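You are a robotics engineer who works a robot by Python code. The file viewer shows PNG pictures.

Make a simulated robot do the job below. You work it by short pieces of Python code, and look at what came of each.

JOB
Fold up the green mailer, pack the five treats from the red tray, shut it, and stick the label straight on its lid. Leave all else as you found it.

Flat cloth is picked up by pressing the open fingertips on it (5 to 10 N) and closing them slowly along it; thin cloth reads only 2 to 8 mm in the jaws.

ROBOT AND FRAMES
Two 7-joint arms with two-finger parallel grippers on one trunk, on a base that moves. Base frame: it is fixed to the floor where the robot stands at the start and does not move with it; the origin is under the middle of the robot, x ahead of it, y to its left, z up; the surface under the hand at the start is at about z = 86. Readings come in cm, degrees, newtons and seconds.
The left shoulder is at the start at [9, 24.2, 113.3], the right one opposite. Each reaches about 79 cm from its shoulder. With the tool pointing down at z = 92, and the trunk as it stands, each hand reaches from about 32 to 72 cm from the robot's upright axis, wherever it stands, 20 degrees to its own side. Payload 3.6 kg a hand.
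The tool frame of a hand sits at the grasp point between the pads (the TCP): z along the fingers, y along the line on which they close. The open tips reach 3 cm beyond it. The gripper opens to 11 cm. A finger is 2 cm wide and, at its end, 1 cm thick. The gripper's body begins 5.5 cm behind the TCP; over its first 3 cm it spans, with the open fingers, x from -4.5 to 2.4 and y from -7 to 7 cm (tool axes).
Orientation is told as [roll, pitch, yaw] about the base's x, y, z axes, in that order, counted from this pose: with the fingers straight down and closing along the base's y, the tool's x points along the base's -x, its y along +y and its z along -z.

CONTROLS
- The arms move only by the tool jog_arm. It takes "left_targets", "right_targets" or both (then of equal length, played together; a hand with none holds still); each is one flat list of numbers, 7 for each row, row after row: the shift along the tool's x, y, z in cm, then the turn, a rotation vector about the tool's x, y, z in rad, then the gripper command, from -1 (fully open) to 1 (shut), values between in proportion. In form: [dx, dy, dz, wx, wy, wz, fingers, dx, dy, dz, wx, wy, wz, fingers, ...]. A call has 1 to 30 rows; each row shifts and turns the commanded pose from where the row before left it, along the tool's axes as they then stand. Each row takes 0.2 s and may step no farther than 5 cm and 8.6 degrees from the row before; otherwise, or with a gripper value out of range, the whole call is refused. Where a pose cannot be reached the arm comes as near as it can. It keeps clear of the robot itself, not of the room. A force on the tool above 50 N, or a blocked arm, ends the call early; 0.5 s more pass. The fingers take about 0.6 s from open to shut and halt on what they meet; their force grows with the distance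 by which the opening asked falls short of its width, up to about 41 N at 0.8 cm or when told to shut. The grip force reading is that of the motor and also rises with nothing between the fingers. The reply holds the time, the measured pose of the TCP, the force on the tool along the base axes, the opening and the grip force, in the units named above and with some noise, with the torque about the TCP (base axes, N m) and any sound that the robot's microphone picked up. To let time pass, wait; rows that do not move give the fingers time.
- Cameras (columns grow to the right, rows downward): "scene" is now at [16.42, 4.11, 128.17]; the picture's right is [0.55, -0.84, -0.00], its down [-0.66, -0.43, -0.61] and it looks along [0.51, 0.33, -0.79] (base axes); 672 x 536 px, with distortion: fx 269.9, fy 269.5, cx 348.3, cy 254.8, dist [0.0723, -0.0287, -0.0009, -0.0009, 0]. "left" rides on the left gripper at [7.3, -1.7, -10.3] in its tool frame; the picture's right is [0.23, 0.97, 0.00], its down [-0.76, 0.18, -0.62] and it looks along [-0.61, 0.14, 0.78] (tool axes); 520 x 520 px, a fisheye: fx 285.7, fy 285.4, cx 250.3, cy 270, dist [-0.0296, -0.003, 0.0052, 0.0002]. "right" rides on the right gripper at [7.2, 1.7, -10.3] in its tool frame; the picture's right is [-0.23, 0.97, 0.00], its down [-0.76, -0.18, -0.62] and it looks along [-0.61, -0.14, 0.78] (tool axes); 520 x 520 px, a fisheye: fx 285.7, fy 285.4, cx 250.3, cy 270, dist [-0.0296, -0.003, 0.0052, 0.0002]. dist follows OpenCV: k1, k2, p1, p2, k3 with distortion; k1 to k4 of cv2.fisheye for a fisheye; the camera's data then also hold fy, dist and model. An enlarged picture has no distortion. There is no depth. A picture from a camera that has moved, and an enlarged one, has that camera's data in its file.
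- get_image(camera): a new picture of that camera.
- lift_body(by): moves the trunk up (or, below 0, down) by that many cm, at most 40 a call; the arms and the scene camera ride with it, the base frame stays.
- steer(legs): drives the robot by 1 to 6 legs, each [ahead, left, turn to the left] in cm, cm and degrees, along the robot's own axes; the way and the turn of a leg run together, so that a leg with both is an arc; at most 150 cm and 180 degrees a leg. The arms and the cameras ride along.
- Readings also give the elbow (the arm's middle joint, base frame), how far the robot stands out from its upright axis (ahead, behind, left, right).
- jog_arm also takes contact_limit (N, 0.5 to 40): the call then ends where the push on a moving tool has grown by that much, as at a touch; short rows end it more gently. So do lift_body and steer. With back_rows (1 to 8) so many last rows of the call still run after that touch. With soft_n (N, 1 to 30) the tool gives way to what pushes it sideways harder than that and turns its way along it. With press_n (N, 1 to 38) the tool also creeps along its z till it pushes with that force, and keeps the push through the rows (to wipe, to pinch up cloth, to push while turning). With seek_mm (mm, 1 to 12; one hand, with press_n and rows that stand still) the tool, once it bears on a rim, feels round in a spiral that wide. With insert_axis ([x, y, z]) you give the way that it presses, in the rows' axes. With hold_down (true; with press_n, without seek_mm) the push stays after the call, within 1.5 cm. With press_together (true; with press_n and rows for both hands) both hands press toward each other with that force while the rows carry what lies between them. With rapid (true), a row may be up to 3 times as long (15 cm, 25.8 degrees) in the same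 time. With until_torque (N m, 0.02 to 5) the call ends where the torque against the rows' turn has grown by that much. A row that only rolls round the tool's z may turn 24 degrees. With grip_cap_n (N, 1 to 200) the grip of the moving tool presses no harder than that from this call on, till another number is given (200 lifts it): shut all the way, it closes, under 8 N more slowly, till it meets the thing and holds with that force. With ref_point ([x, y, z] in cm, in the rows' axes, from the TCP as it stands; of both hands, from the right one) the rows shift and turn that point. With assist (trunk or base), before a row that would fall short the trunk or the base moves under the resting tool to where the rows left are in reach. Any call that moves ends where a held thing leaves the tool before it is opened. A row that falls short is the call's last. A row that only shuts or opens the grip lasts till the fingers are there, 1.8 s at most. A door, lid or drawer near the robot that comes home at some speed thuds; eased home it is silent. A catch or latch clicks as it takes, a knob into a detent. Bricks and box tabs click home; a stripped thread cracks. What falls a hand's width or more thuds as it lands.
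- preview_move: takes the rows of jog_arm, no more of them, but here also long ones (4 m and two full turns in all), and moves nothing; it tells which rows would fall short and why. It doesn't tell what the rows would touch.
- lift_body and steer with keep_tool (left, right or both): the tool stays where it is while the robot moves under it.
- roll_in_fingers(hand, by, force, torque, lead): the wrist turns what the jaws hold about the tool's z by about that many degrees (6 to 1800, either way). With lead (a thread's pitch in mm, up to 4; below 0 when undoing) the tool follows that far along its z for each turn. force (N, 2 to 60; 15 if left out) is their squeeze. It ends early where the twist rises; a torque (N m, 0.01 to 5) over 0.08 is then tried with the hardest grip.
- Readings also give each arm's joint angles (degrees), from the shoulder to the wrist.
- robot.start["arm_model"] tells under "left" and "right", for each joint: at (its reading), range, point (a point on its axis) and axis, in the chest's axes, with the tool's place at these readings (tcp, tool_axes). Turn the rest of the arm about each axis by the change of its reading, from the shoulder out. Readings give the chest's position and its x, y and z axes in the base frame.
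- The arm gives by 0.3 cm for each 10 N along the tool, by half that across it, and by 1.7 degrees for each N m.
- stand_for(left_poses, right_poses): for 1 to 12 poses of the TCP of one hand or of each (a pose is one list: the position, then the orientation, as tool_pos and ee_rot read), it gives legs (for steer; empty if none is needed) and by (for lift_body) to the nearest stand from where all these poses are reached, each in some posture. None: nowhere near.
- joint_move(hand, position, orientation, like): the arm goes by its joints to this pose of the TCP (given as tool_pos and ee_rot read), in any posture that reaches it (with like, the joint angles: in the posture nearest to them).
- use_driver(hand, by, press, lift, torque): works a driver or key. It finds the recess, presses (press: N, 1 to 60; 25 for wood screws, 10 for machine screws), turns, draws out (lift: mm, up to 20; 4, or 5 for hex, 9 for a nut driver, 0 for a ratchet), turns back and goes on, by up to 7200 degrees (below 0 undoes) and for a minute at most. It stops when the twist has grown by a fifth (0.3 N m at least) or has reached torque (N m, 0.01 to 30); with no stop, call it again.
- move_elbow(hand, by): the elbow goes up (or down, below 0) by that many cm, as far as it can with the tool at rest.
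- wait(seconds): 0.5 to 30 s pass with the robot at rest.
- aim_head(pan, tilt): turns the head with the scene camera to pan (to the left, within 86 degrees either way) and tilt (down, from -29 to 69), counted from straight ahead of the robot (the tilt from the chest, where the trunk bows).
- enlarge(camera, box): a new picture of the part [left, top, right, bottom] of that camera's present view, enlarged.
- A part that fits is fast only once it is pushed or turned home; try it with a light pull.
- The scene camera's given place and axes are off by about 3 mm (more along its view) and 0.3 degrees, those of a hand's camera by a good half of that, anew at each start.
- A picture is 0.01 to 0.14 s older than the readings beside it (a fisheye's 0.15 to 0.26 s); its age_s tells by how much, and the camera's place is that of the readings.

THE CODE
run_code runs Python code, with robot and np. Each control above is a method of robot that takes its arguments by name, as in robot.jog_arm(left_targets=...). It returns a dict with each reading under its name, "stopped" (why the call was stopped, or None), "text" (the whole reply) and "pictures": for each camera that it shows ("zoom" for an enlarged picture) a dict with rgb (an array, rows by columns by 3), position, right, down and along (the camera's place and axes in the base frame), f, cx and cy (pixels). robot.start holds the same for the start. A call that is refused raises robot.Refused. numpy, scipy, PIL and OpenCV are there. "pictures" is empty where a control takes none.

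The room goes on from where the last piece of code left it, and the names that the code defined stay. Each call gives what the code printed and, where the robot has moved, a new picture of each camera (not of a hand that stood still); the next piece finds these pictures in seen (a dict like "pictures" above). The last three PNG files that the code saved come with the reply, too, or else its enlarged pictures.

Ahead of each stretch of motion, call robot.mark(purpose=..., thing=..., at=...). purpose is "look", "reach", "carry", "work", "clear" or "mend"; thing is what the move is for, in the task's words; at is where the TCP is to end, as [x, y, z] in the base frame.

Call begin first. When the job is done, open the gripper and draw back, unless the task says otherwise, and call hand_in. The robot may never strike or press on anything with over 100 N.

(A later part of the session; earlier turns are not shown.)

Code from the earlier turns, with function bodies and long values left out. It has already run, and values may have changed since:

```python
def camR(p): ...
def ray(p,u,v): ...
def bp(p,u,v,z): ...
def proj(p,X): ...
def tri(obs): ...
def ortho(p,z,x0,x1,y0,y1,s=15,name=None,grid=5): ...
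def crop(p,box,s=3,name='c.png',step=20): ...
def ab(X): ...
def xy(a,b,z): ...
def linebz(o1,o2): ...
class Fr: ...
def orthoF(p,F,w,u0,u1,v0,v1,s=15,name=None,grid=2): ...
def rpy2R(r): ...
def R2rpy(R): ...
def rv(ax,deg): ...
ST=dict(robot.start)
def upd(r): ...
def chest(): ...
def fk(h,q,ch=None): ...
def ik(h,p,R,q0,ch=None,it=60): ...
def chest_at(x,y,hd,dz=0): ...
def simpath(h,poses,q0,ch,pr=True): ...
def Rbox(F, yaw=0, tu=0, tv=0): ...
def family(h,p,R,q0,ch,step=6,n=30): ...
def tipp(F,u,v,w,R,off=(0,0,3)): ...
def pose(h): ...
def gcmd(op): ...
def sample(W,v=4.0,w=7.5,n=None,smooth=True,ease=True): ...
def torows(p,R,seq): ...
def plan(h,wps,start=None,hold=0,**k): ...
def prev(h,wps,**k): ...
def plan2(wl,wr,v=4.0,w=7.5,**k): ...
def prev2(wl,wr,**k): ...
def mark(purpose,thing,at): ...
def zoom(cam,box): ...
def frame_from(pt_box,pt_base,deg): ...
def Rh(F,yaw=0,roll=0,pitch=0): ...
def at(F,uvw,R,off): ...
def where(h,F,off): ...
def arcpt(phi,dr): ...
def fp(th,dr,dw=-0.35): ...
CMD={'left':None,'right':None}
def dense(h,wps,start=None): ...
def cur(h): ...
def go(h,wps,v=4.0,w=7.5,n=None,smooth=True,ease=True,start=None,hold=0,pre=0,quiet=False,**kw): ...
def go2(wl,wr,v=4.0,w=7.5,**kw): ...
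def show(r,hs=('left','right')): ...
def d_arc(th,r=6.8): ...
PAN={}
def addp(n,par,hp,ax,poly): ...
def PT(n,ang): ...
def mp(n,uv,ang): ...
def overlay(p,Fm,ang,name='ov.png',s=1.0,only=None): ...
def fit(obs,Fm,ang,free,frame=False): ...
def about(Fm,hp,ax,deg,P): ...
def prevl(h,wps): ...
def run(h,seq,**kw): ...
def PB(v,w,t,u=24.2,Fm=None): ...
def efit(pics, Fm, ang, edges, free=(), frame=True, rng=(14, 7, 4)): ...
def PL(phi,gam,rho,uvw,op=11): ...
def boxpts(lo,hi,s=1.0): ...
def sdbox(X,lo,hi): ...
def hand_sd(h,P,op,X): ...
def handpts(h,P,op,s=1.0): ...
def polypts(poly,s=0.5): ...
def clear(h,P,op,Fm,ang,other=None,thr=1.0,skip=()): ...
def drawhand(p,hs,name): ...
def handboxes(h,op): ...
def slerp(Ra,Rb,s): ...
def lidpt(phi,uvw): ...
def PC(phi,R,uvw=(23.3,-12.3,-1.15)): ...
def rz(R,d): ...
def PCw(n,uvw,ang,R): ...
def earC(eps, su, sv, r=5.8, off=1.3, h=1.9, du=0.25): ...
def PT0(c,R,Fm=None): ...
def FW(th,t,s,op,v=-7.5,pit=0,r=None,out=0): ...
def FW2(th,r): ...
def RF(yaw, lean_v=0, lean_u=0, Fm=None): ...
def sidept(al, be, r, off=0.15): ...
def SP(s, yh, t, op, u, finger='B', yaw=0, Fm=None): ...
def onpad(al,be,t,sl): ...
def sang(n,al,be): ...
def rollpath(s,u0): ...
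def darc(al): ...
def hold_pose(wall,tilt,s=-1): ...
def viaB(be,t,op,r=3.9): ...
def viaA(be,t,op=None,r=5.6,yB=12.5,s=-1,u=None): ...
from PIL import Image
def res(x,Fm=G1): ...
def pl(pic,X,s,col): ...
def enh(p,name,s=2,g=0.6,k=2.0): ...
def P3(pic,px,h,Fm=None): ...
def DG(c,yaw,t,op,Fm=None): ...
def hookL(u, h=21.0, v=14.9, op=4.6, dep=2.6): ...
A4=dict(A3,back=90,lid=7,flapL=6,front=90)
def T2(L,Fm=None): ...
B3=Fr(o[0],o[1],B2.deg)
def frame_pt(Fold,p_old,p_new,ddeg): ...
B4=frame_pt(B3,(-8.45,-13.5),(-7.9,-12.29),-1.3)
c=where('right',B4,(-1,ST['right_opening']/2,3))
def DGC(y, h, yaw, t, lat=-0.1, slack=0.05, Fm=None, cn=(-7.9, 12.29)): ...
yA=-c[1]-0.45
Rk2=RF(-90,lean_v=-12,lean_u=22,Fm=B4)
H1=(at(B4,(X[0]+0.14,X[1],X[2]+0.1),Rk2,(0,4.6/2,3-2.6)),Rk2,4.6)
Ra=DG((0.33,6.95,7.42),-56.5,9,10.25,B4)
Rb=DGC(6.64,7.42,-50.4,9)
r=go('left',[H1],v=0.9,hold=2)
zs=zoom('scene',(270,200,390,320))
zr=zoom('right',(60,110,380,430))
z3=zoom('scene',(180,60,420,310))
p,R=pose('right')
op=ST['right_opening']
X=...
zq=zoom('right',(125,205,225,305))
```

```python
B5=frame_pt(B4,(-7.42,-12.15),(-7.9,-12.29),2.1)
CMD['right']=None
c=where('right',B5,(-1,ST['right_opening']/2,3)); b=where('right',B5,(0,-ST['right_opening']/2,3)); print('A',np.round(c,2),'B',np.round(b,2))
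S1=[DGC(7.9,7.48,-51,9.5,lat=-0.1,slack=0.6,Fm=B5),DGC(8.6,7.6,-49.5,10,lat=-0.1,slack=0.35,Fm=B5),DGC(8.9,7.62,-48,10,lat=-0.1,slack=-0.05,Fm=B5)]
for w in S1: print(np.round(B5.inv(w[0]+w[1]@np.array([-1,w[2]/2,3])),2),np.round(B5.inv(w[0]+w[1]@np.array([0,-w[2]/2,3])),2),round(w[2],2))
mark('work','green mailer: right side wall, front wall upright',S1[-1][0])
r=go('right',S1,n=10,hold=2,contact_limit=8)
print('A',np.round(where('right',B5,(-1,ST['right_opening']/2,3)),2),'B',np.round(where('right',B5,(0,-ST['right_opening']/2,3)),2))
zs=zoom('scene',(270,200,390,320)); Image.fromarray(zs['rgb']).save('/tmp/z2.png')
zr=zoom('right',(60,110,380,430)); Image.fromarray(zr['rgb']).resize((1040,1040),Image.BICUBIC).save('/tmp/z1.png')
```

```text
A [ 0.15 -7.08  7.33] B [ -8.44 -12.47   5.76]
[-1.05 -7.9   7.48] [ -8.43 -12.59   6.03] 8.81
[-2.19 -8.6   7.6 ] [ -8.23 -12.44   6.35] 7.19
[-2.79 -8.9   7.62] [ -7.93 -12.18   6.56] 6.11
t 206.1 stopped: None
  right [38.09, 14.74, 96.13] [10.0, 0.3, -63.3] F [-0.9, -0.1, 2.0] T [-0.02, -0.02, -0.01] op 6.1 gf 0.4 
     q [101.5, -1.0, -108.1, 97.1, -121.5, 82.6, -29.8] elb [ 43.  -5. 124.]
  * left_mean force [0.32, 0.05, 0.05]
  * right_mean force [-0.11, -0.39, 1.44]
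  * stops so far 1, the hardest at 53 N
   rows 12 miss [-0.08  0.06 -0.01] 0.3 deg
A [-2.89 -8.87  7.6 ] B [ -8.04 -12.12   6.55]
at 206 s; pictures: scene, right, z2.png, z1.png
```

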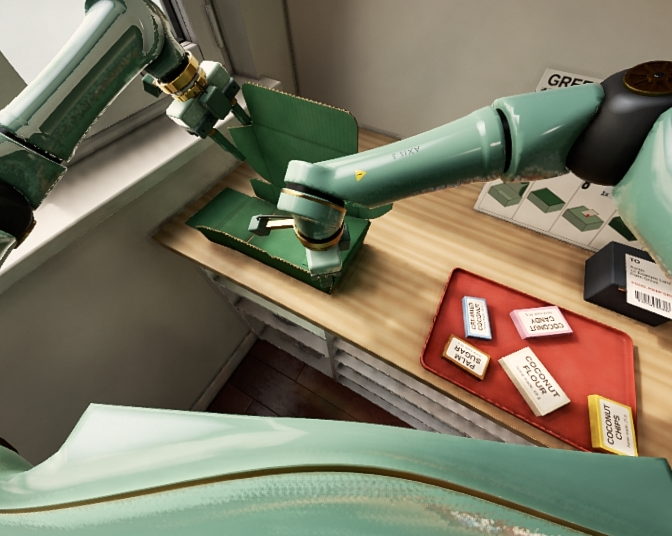

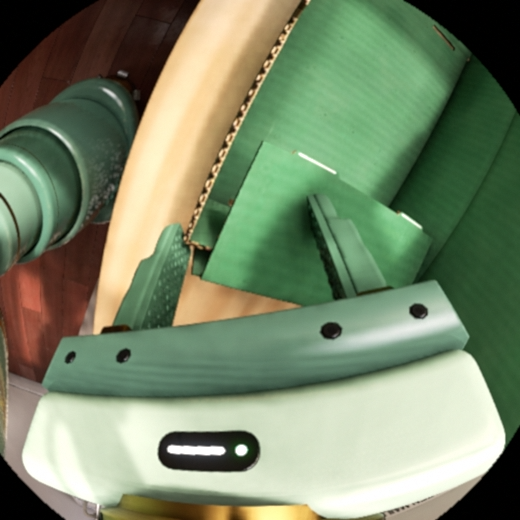

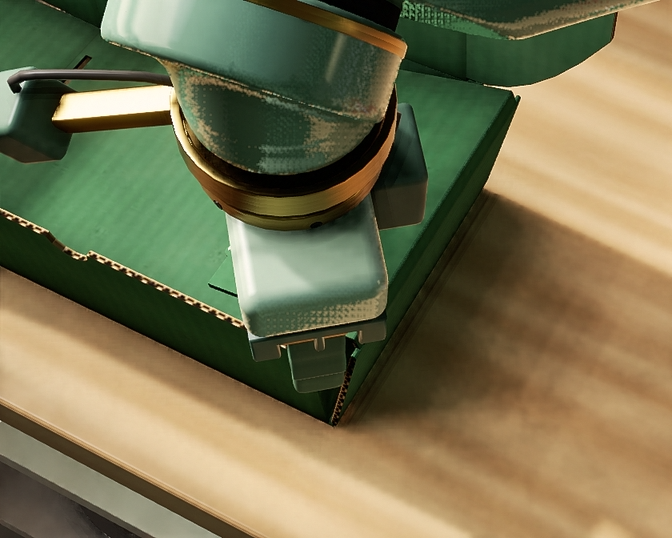

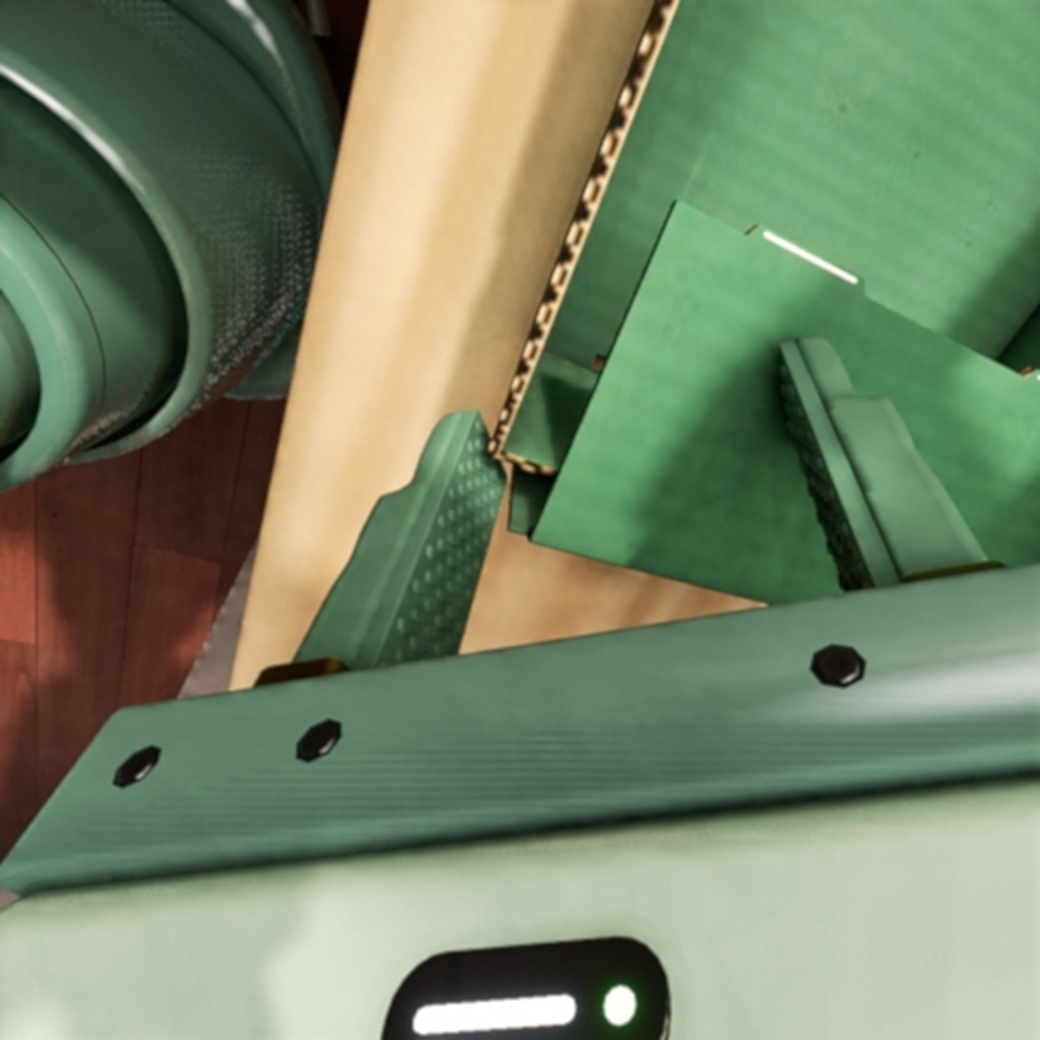

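```python
print('scene FR bottom',np.round(P3(zs,(334,425),0.1,B5),2),'BR bottom',np.round(P3(zs,(484,188),0.1,B5),2),'outer top B',np.round(P3(zs,(521,96),8.0,B5),2),'outer top F',np.round(P3(zs,(356,357),8.0,B5),2),'front top mid',np.round(P3(zs,(200,305),7.6,B5),2))
for nm,px,h in[('front top outer',(490,455),7.6),('outer top F',(509,528),8.0),('apex F',(529,539),8.5),('inner bottom',(545,352),0.3),('end F',(676,201),6.6),('front top far',(661,0),7.6),('end mid',(1020,373),6.6),('apex far',(765,603),8.5),('B front tip',(480,412),6.55)]:
    print('right',nm,np.round(P3(zr,(px[0]/2,px[1]/2),h,B5),2))
p,R=pose('right'); op=ST['right_opening']
for nm,q in[('B front tip',(1,-op/2,3)),('B back tip',(-1,-op/2,3)),('A back tip',(-1,op/2,3))]: print(nm,np.round(B5.inv(p+R@np.array(q)),2))
z3=zoom('scene',(170,60,420,310)); overlay(z3,B5,dict(A4,outR=83,front=84),'/tmp/o3.png',1.8)
pl_=robot.get_image(camera='left')['pictures']['left']; overlay(pl_,B5,dict(A4,outR=83,front=84),'/tmp/o1.png',2)
```

```text
scene FR bottom [ -7.06 -12.14   0.1 ] BR bottom [  8.58 -11.52   0.1 ] outer top B [  8.7  -13.03   8.  ] outer top F [ -7.17 -13.79   8.  ] front top mid [-8.16 -6.68  7.6 ]
right front top outer [ -8.7  -12.25   7.6 ]
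right outer top F [ -7.7  -13.67   8.  ]
right apex F [ -7.31 -13.46   8.5 ]
right inner bottom [ -7.11 -12.05   0.3 ]
right end F [-7.26 -6.01  6.6 ]
right front top far [-9.19 -3.58  7.6 ]
right end mid [ 2.76 -5.44  6.6 ]
right apex far [ -0.77 -13.2    8.5 ]
right B front tip [ -9.11 -11.86   6.55]
B front tip [ -8.71 -11.38   6.55]
B back tip [ -7.37 -12.87   6.54]
A back tip [-2.89 -8.87  7.6 ]
at 206 s; pictures: o3.png, o1.png
```

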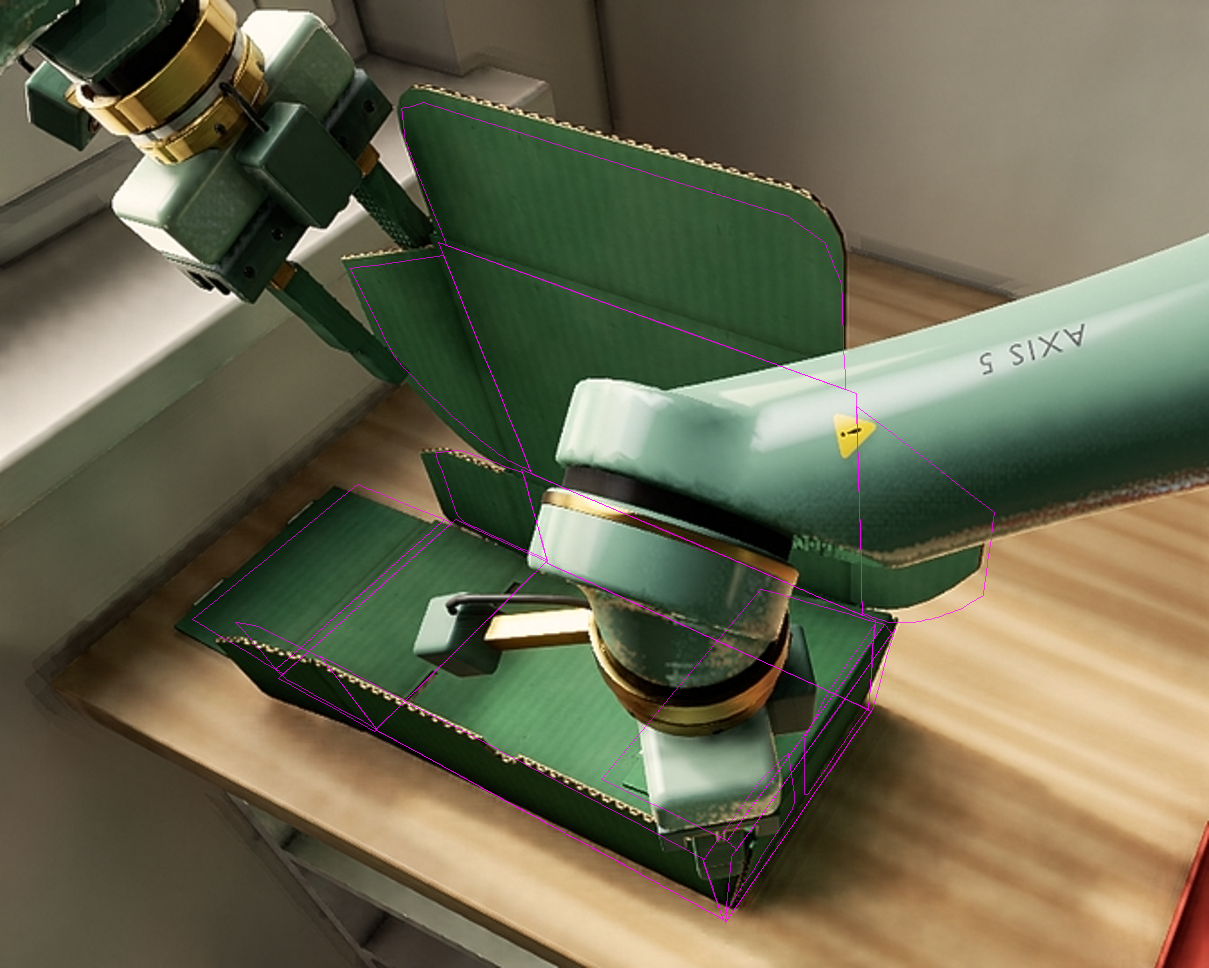

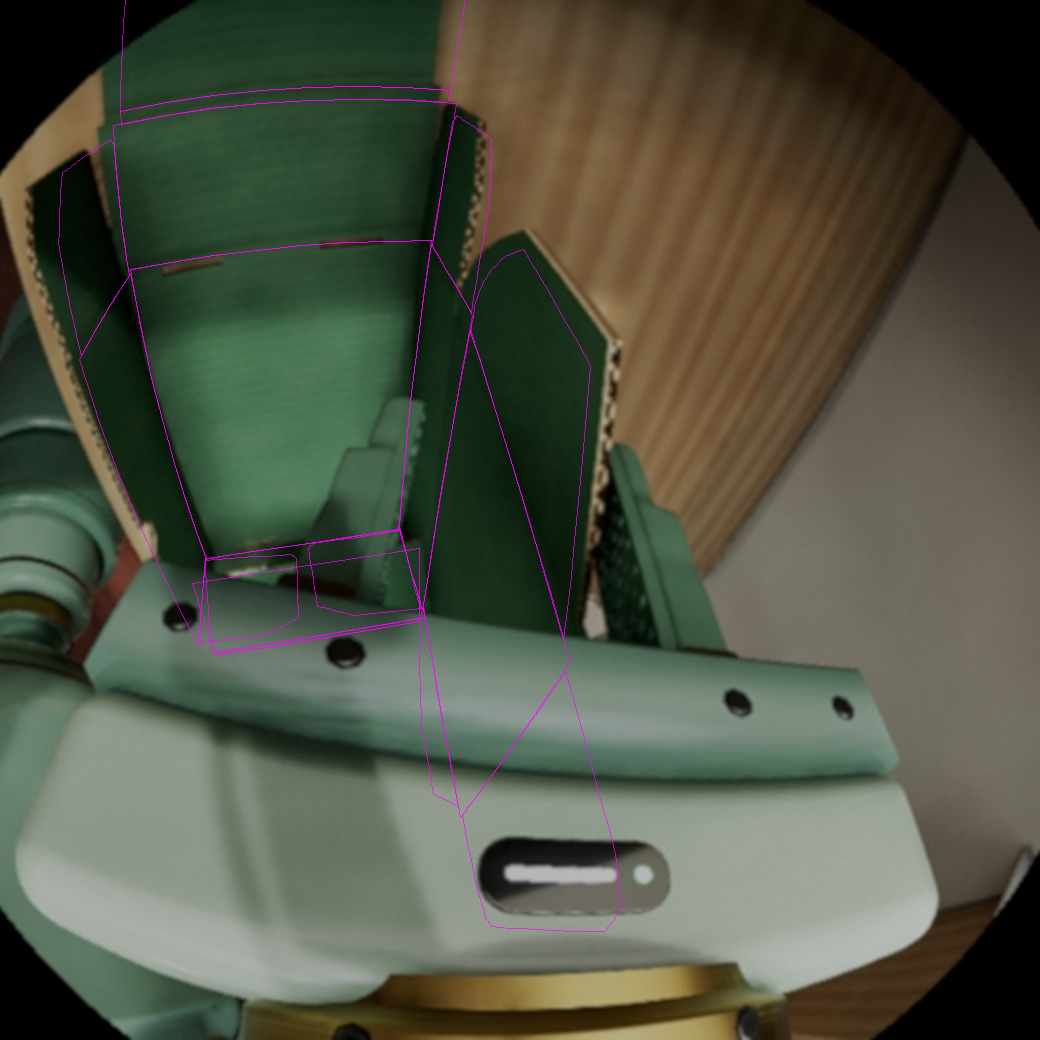

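```python
B6=frame_pt(B5,(-7.3,-12.09),(-7.9,-12.29),2.9)
A5=dict(A4,outR=82,front=83)
obs=[(pl_,'flapL',(27.9,18),(617/2,343/2)),(pl_,'flapL',(22.3,18),(526/2,231/2)),(z3,'flapL',(27.9,18),(344/1.8,259/1.8)),(z3,'lid',(15.7,11.2),(521/1.8,464/1.8)),(z3,'bearL',(13.85,19.4),(423/1.8,450/1.8)),(pl_,'bearL',(13.85,19.4),(484/2,122/2))]
G,a=fit(obs,B6,A5,['back','lid','flapL'])
G,a2=fit(obs+[(pl_,'base',(-5.8,11.5),(163/2,271/2)),(pl_,'base',(5.8,11.5),(382/2,241/2))],B6,A5,['back','lid','flapL'],frame=True); print(np.round(B6.inv(G.o),2),G.deg-B6.deg)
overlay(z3,B6,a,'/tmp/o3.png',1.8); overlay(pl_,B6,a,'/tmp/o1.png',2)
p,R=pose('left'); print('far pad',np.round(B6.inv(p+R@np.array([0,2.34,0.4])),2),'flap top',np.round(mp('flapL',np.array([[29.0,14.9]]),a),2))
```

```text
fit {'back': np.float64(82.7), 'lid': np.float64(7.5), 'flapL': np.float64(15.4)} [46.91 23.82 86.1 ] -12.24 res [0.11 0.22 0.05 0.05 0.18 0.37]
fit {'back': np.float64(85.8), 'lid': np.float64(6.7), 'flapL': np.float64(10.1)} [47.  23.6 86.1] -12.64 res [0.02 0.06 0.06 0.2  0.07 0.12 0.08 0.09]
[ 0.13 -0.19  0.  ] -0.3974250844209344
far pad [ 7.35 13.34 21.16] flap top [[ 7.87 14.77 21.23]]
at 206 s; pictures: o3.png, o1.png
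```

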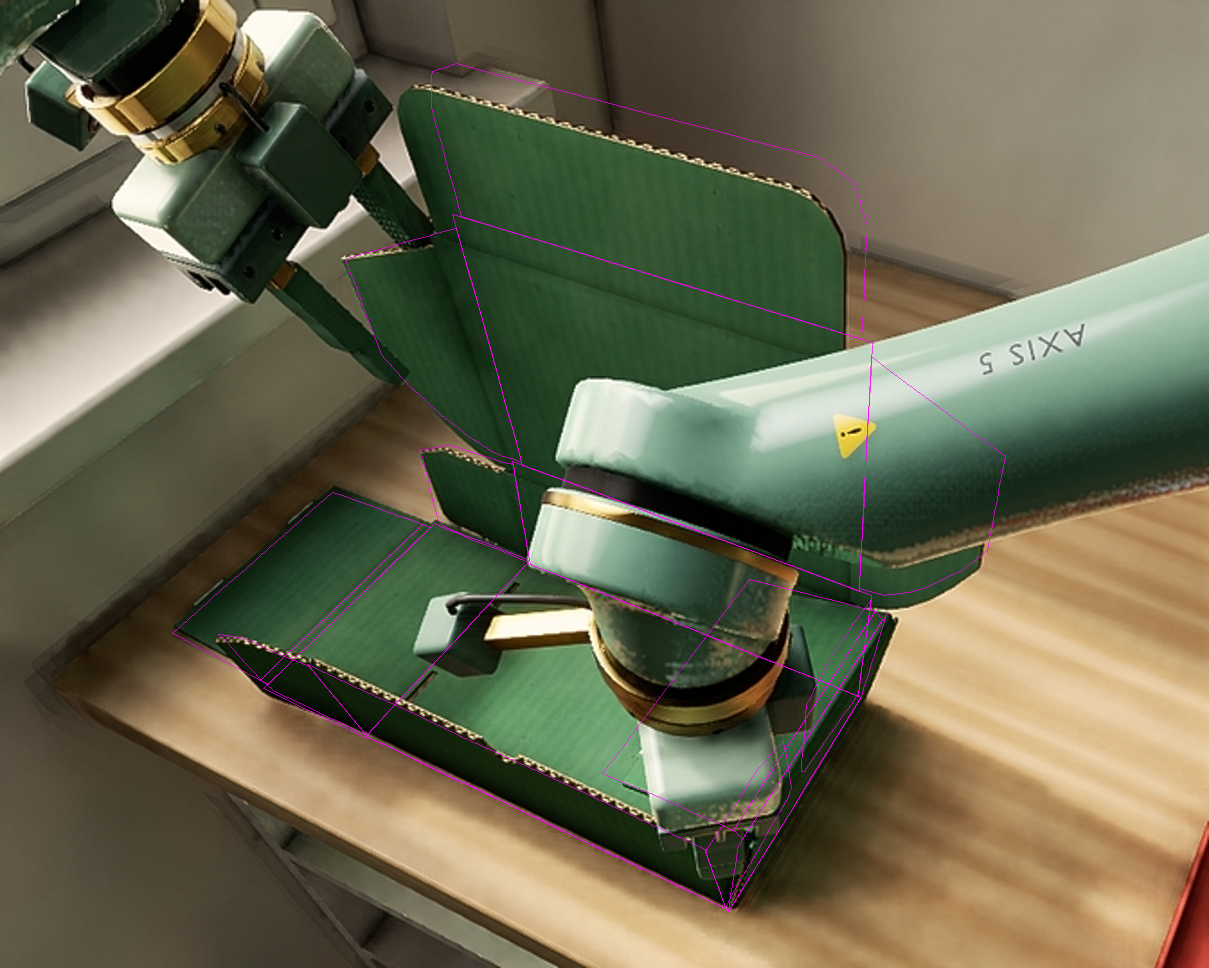

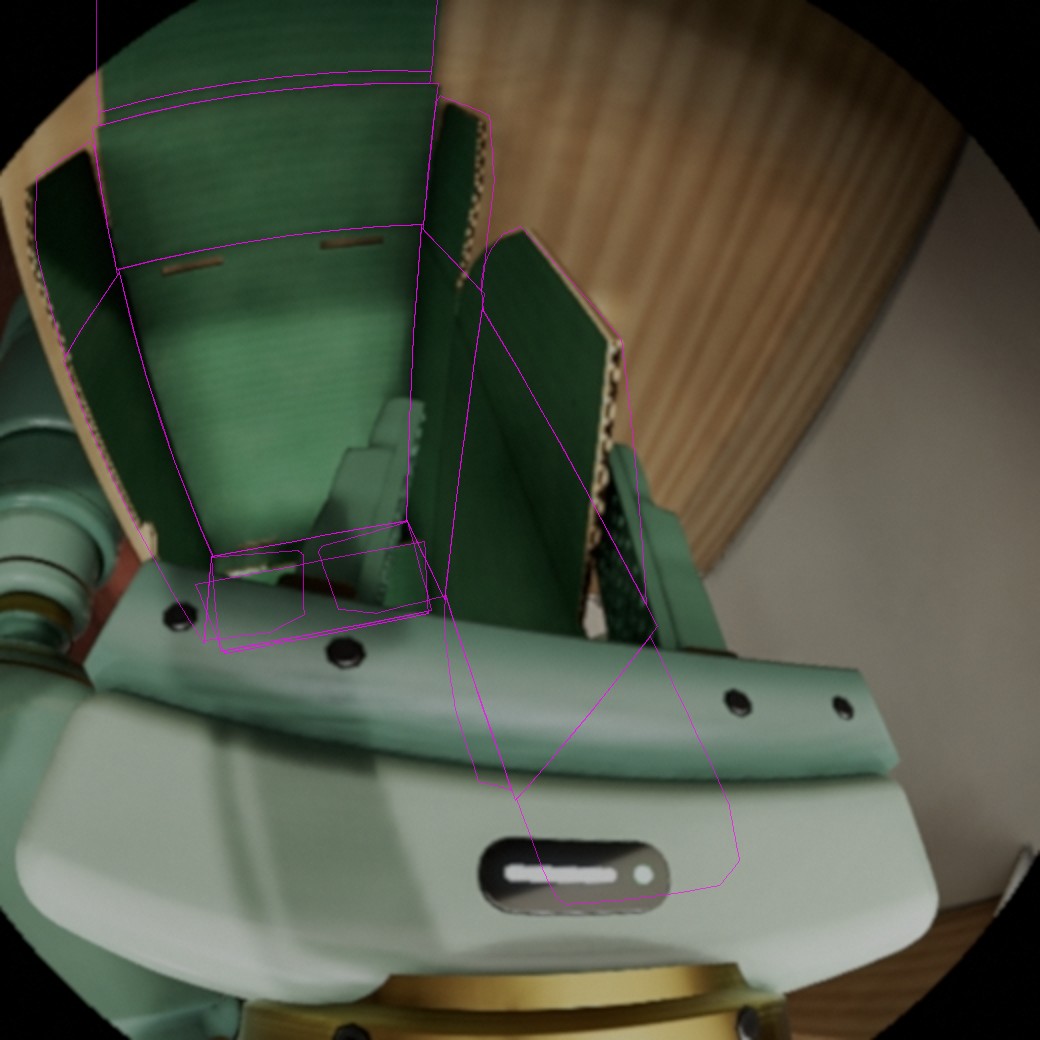

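```python
print(PAN['tuck']['poly'])
obs2=obs+[(z3,'lid',(31,11.2),(434/1.8,236/1.8)),(z3,'flapL',(30.3,11.3),(440/1.8,246/1.8)),(pl_,'base',(-5.8,11.5),(163/2,271/2)),(pl_,'base',(5.8,11.5),(382/2,241/2)),(pl_,'lid',(15.7,11.2),(461/2,312/2)),(z3,'base',(-7.8,-12.25),(729/1.8,908/1.8))]
G,a=fit(obs2,B6,dict(A5,back=87,lid=7,flapL=3),['back','lid','flapL'],frame=True); print(np.round(B6.inv(G.o),2),G.deg-B6.deg)
overlay(z3,G,a,'/tmp/o3.png',1.8); overlay(pl_,G,a,'/tmp/o1.png',2)
print('far pad',np.round(G.inv(p+R@np.array([0,2.34,0.4])),2),'flap top',np.round(mp('flapL',np.array([[29.5,13.4]]),a),2))
```

```text
[[ 31.  -10.7]
 [ 36.  -10.7]
 [ 37.5 -10.1]
 [ 38.1  -8.6]
 [ 38.1   8.6]
 [ 37.5  10.1]
 [ 36.   10.7]
 [ 31.   10.7]]
fit {'back': np.float64(88.5), 'lid': np.float64(6.2), 'flapL': np.float64(4.9)} [46.95 23.63 86.1 ] -13.26 res [0.09 0.14 0.06 0.35 0.15 0.04 0.18 0.13 0.05 0.15 0.37 0.17]
[ 0.08 -0.17  0.  ] -1.0224275344413556
far pad [ 7.03 13.64 21.16] flap top [[ 6.77 13.39 21.73]]
at 206 s; pictures: o3.png, o1.png
```

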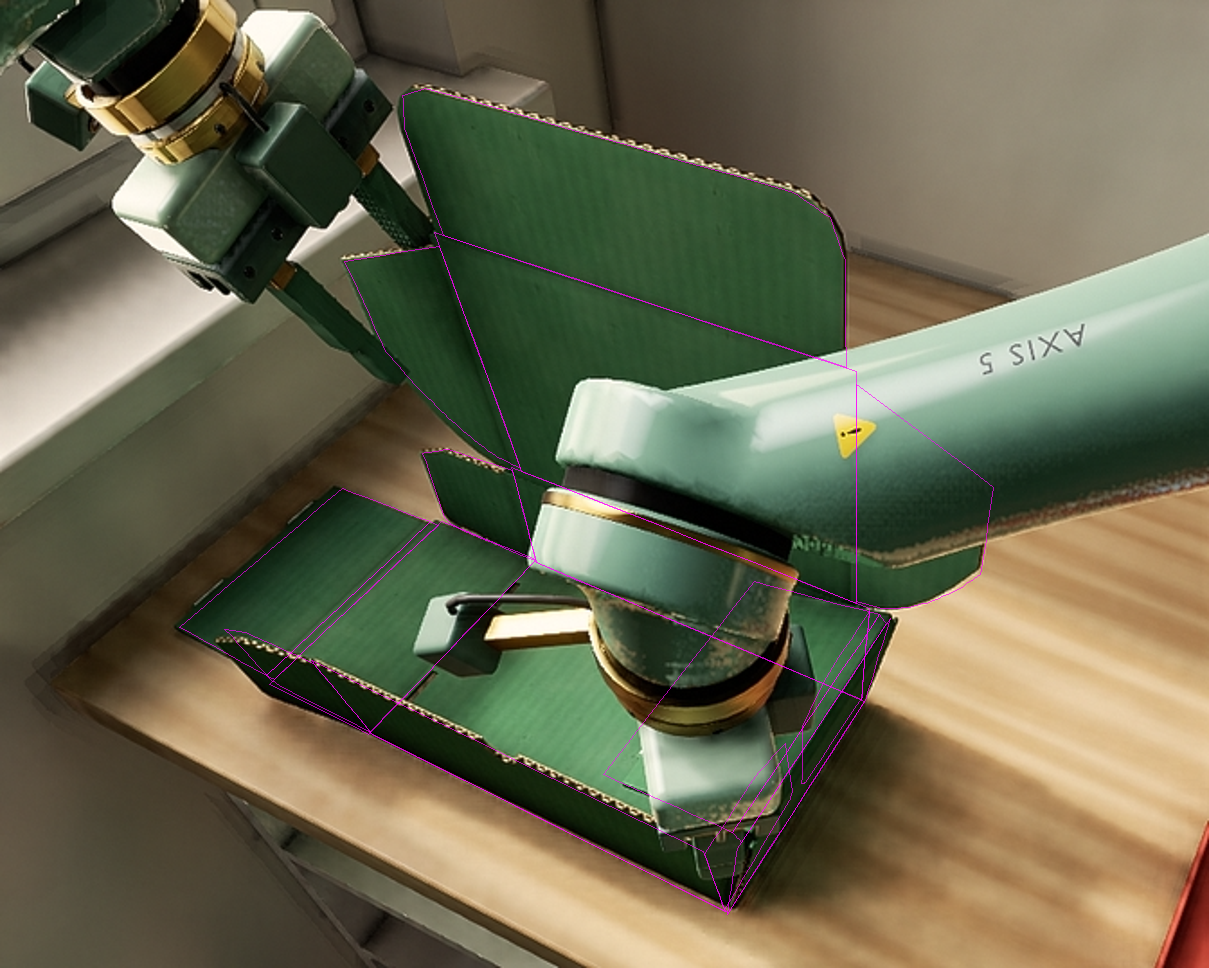

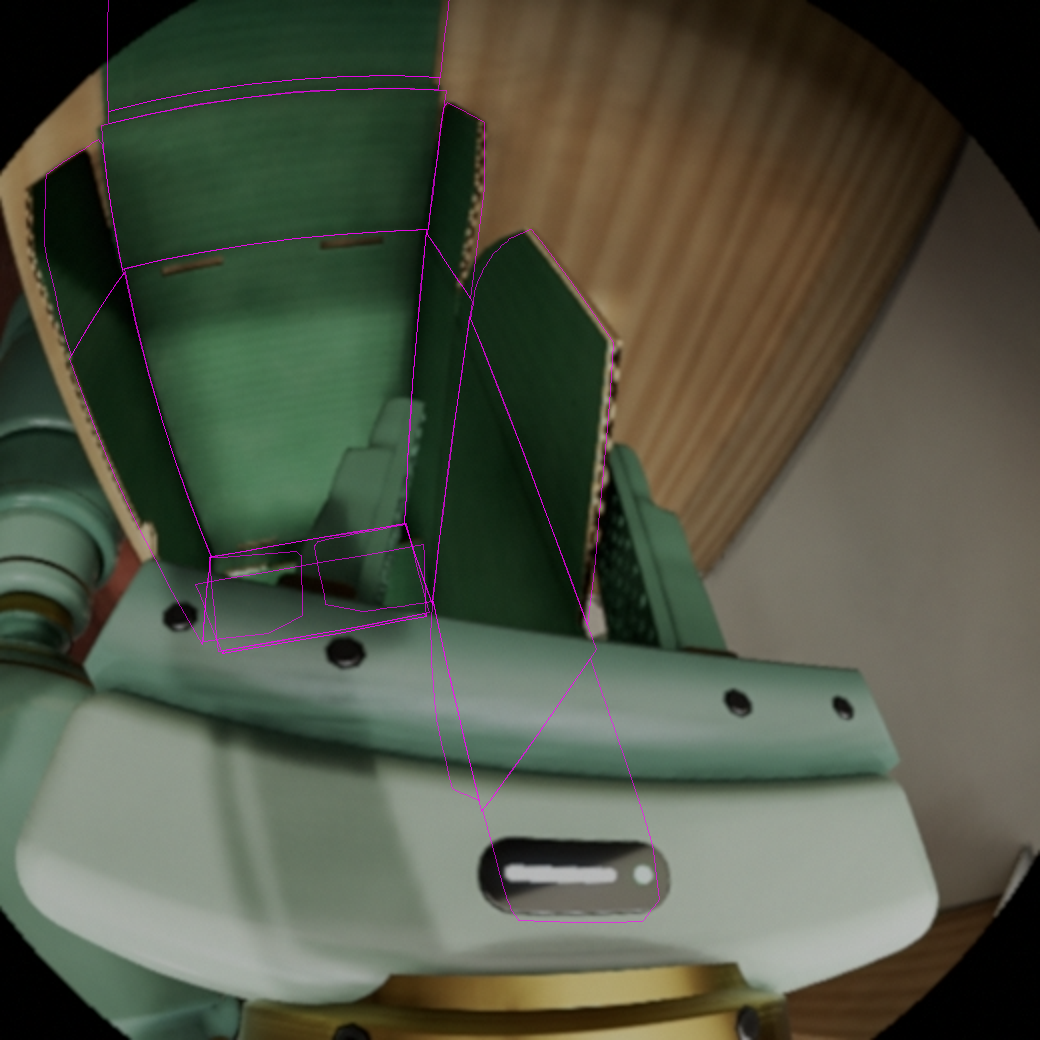

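```python
G6=G; a6=a
def lidpose(Fm,ang,uv,lv,op,yoff=0.0):
    # TCP on the lid's plane at blank point uv; fingers in that plane, slanting in from the left by lv
    X=Fm(mp('lid',np.array([uv,(uv[0]+1,uv[1]),(uv[0],uv[1]+1)],float),ang)); up=X[1]-X[0]; vv=X[2]-X[0]
    z=-(np.cos(np.radians(lv))*up+np.sin(np.radians(lv))*vv); y=np.cross(vv,up); x=np.cross(y,z)
    return (X[0]+y*yoff,np.c_[x,y,z],op)
A6=dict(a6,back=90.3,lid=11.5,flapL=0)
LP=lidpose(G6,A6,(28.2,11.7),37,0.0)
print(np.round(G6.inv(LP[0]),2),np.round(G6.R.T@LP[1],2))
Lmid=lidpose(G6,dict(A6,lid=9),(28.6,12.9),25,3.4,-1.55); Lm2=lidpose(G6,A6,(28.2,11.7),37,1.6,-0.6)
CMD['left']=None
seqL=prev('left',[Lmid,Lm2,LP],v=0.8,w=4)
for s,aa in((Lmid,dict(A6,lid=9)),(Lm2,A6)): print(np.round(G6.inv(s[0]),1),clear('left',s[:2],s[2],G6,aa,other=('right',pose('right'),6.0),thr=1.3))
simpath('left',[s[:2] for s in (Lmid,LP)],ST['left_joint angles'],chest())
print([ (j['range']) for j in robot.start['arm_model']['left']['joints']] if 'joints' in robot.start['arm_model']['left'] else robot.start['arm_model']['left'].keys())
```

```text
[ 5.3  11.7  20.24] [[ 0.12  0.98  0.16]
 [ 0.8  -0.   -0.6 ]
 [-0.59  0.2  -0.78]]
left 11 rows: every row is in reach
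[ 4.2 12.9 20.5] ['fA/lid 0.2', 'sA/lid 0.7', 'motor/tuck 0.7', 'fA/flapL 0.1', 'sA/flapL 0.2']
[ 4.7 11.7 20.1] ['fA/lid 0.2', 'sA/lid 0.2', 'motor/tuck 1.0', 'fA/flapL 0.2', 'sA/flapL 0.2']
left err 0.0 max 0.0 [  82.   35.  -55.   61.  133. -121.  -50.] elbow [ 15.  50. 117.] wrist [ 42.  54. 124.]
left err 0.0 max 0.0 [  80.   32.  -51.   52.  141. -122.  -56.] elbow [ 16.  48. 116.] wrist [ 43.  56. 121.]
dict_keys(['at', 'range', 'point', 'axis', 'slides', 'tcp', 'tool_axes'])
at 206 s; pictures: scene
```

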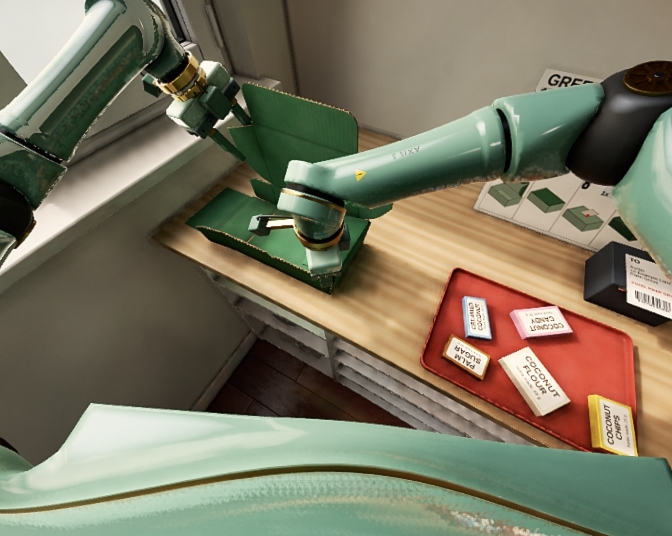

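```python
mark('reach','green mailer: lid corner, to hold the box and back wall',LP[0])
r=go('left',[Lmid,Lm2],v=0.8,w=4)
r=go('left',[LP],n=3,hold=4,grip_cap_n=34); show(r,('right',))
z3=zoom('scene',(170,60,420,310)); overlay(z3,G6,A6,'/tmp/o3.png',1.8)
zs=zoom('scene',(270,200,390,320)); Image.fromarray(zs['rgb']).save('/tmp/z2.png')
zr=zoom('right',(130,180,290,340)); Image.fromarray(zr['rgb']).resize((1040,1040),Image.BICUBIC).save('/tmp/z1.png')
```

```text
t 209.1 stopped: None
  left [54.3, 33.81, 106.25] [14.6, -36.1, -112.0] F [-0.2, -0.1, 0.3] T [-0.02, 0.0, 0.04] op 1.64 gf 0.3 
     q [79.4, 32.7, -51.1, 54.0, 140.9, -121.4, -55.5] elb [ 15.  49. 116.]
  * stops so far 1, the hardest at 53 N
   rows 10 miss [ 0.07 -0.13  0.04] 0.0 deg
t 210.6 stopped: None
  left [54.8, 33.67, 106.32] [14.2, -36.4, -111.9] F [-1.9, -3.3, -0.5] T [-0.11, 0.37, -0.01] op 0.25 gf 32.8 
     q [80.2, 31.4, -51.4, 51.7, 141.0, -122.1, -55.8] elb [ 16.  48. 116.]
  * left_mean force [-1.54, -2.71, 0.0]
  * right_mean force [1.28, 2.29, 3.21]
  * stops so far 1, the hardest at 53 N
   rows 7 miss [ 0.   -0.13 -0.02] 0.5 deg
t 210.6 stopped: None
  right [38.16, 14.82, 96.14] [10.2, -0.1, -63.1] F [1.5, 2.3, 3.6] T [0.07, -0.15, 0.07] op 6.15 gf 1.2 
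     q [101.7, -1.3, -108.1, 96.8, -121.3, 82.8, -30.2] elb [ 43.  -4. 124.]
  * left_mean force [-1.54, -2.71, 0.0]
  * right_mean force [1.28, 2.29, 3.21]
  * stops so far 1, the hardest at 53 N
at 211 s; pictures: scene, left, o3.png, z2.png, z1.png
```

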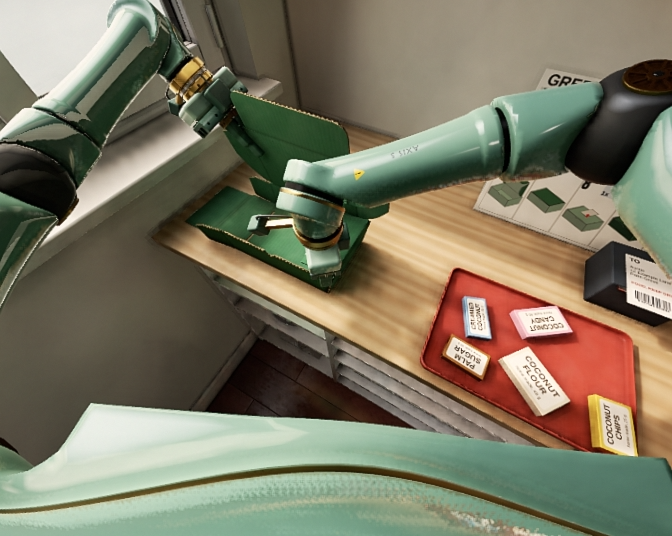

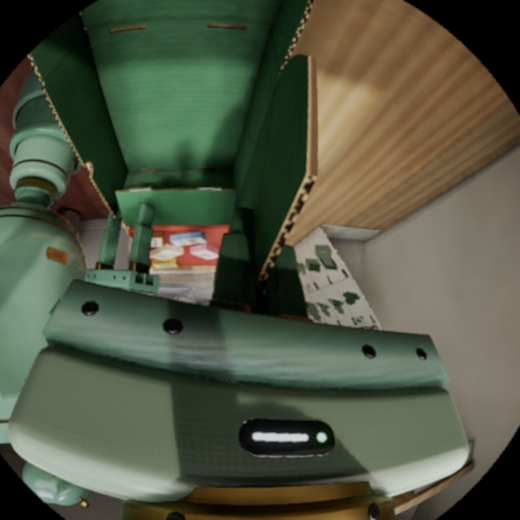

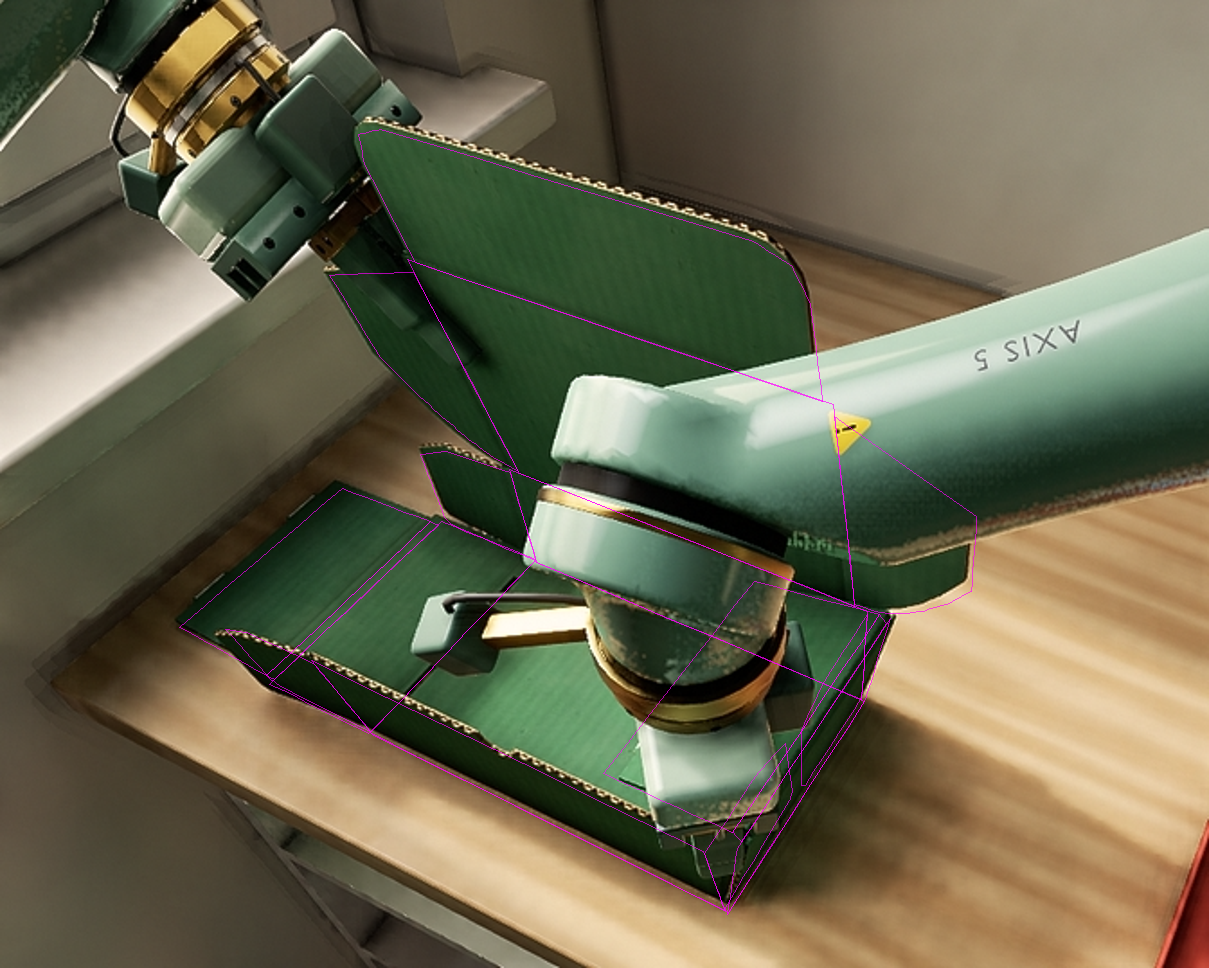

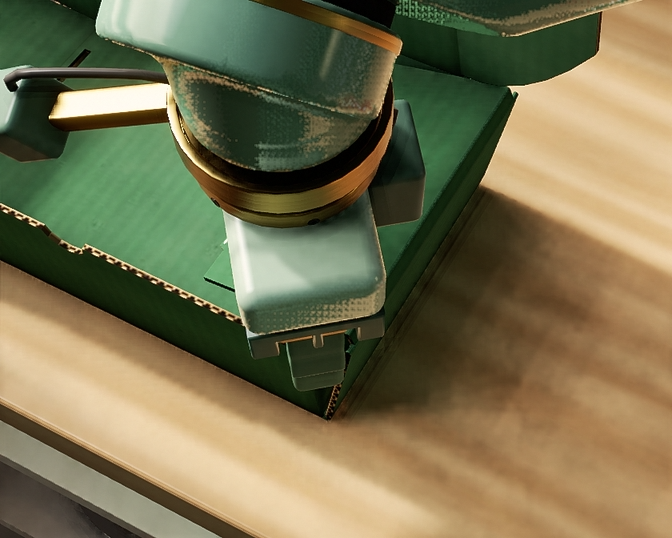

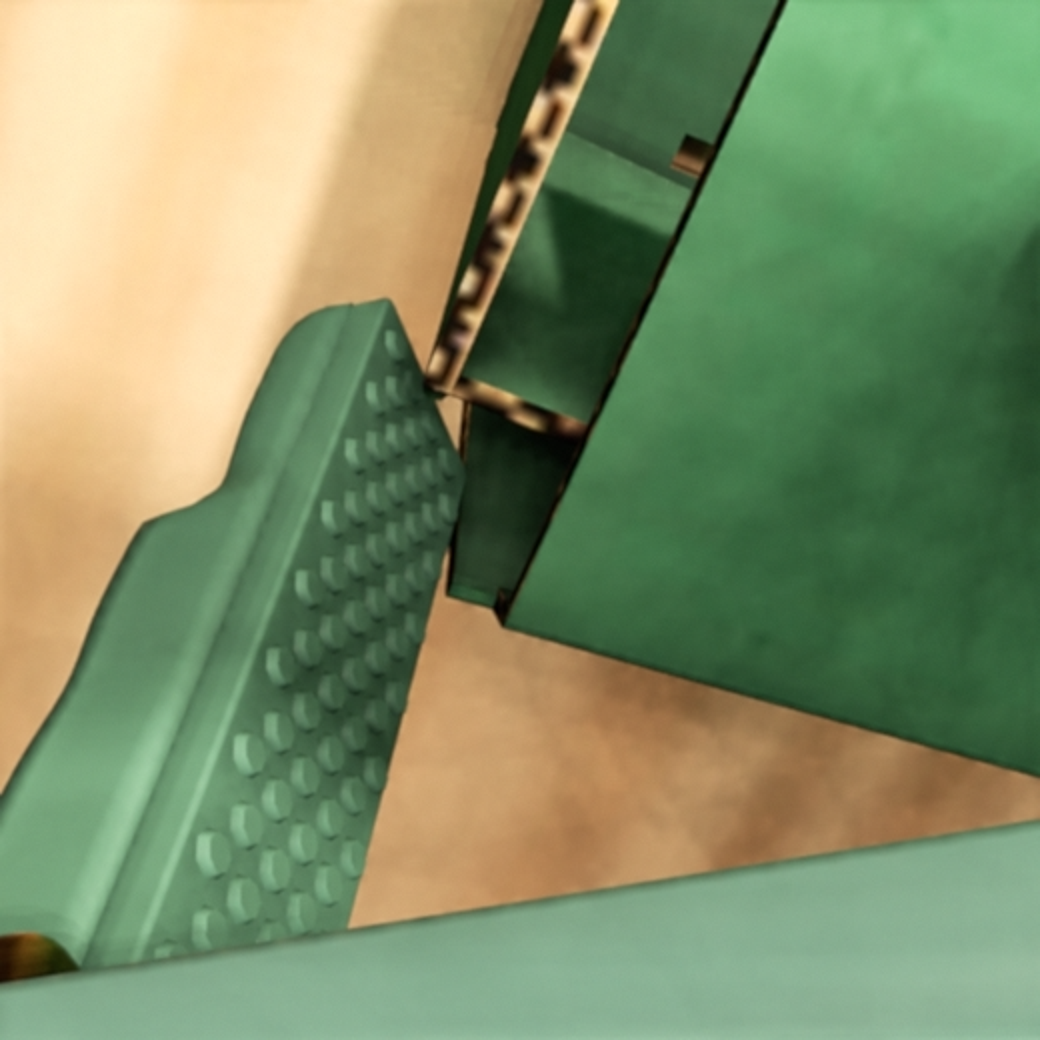

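```python
print('scene FR bottom',np.round(P3(zs,(330,418),0.1,B6),2),'BR bottom',np.round(P3(zs,(481,184),0.1,B6),2),'outer top B',np.round(P3(zs,(518,93),8.0,B6),2),'outer top F',np.round(P3(zs,(354,351),8.0,B6),2),'front top mid',np.round(P3(zs,(200,300),7.6,B6),2))
for nm,px,h in[('front top outer',(425,385),7.65),('outer top F',(446,594),8.0),('apex F',(506,627),8.55),('bottom corner',(496,128),0.1),('front top far',(572,0),7.65),('apex far',(1040,776),8.55),('B front tip',(387,299),6.55),('B back tip',(463,468),6.55),('slot',(686,135),0.28)]:
    print('right',nm,np.round(P3(zr,(px[0]/2,px[1]/2),h,B6),2))
p,R=pose('right'); op=ST['right_opening']
for nm,q in[('B front tip',(1,-op/2,3)),('B back tip',(-1,-op/2,3)),('A back tip',(-1,op/2,3))]: print(nm,np.round(B6.inv(p+R@np.array(q)),2))
zl=zoom('left',(90,130,260,300)); enh(zl,'/tmp/z1.png',k=1.6,g=0.7)
```

```text
scene FR bottom [ -7.45 -12.01   0.1 ] BR bottom [  8.15 -12.27   0.1 ] outer top B [  8.14 -13.83   8.  ] outer top F [ -7.66 -13.78   8.  ] front top mid [-8.29 -6.7   7.6 ]
right front top outer [ -9.15 -11.92   7.65]
right outer top F [ -8.35 -13.7    8.  ]
right apex F [ -7.88 -13.5    8.55]
right bottom corner [ -8.19 -12.17   0.1 ]
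right front top far [-9.17 -8.43  7.65]
right apex far [ -2.15 -13.61   8.55]
right B front tip [ -9.54 -11.79   6.55]
right B back tip [ -8.34 -13.23   6.55]
right slot [ -6.01 -11.31   0.28]
B front tip [ -9.21 -11.45   6.54]
B back tip [ -7.95 -13.     6.54]
A back tip [-3.25 -9.18  7.63]
at 211 s; pictures: z1.png
```

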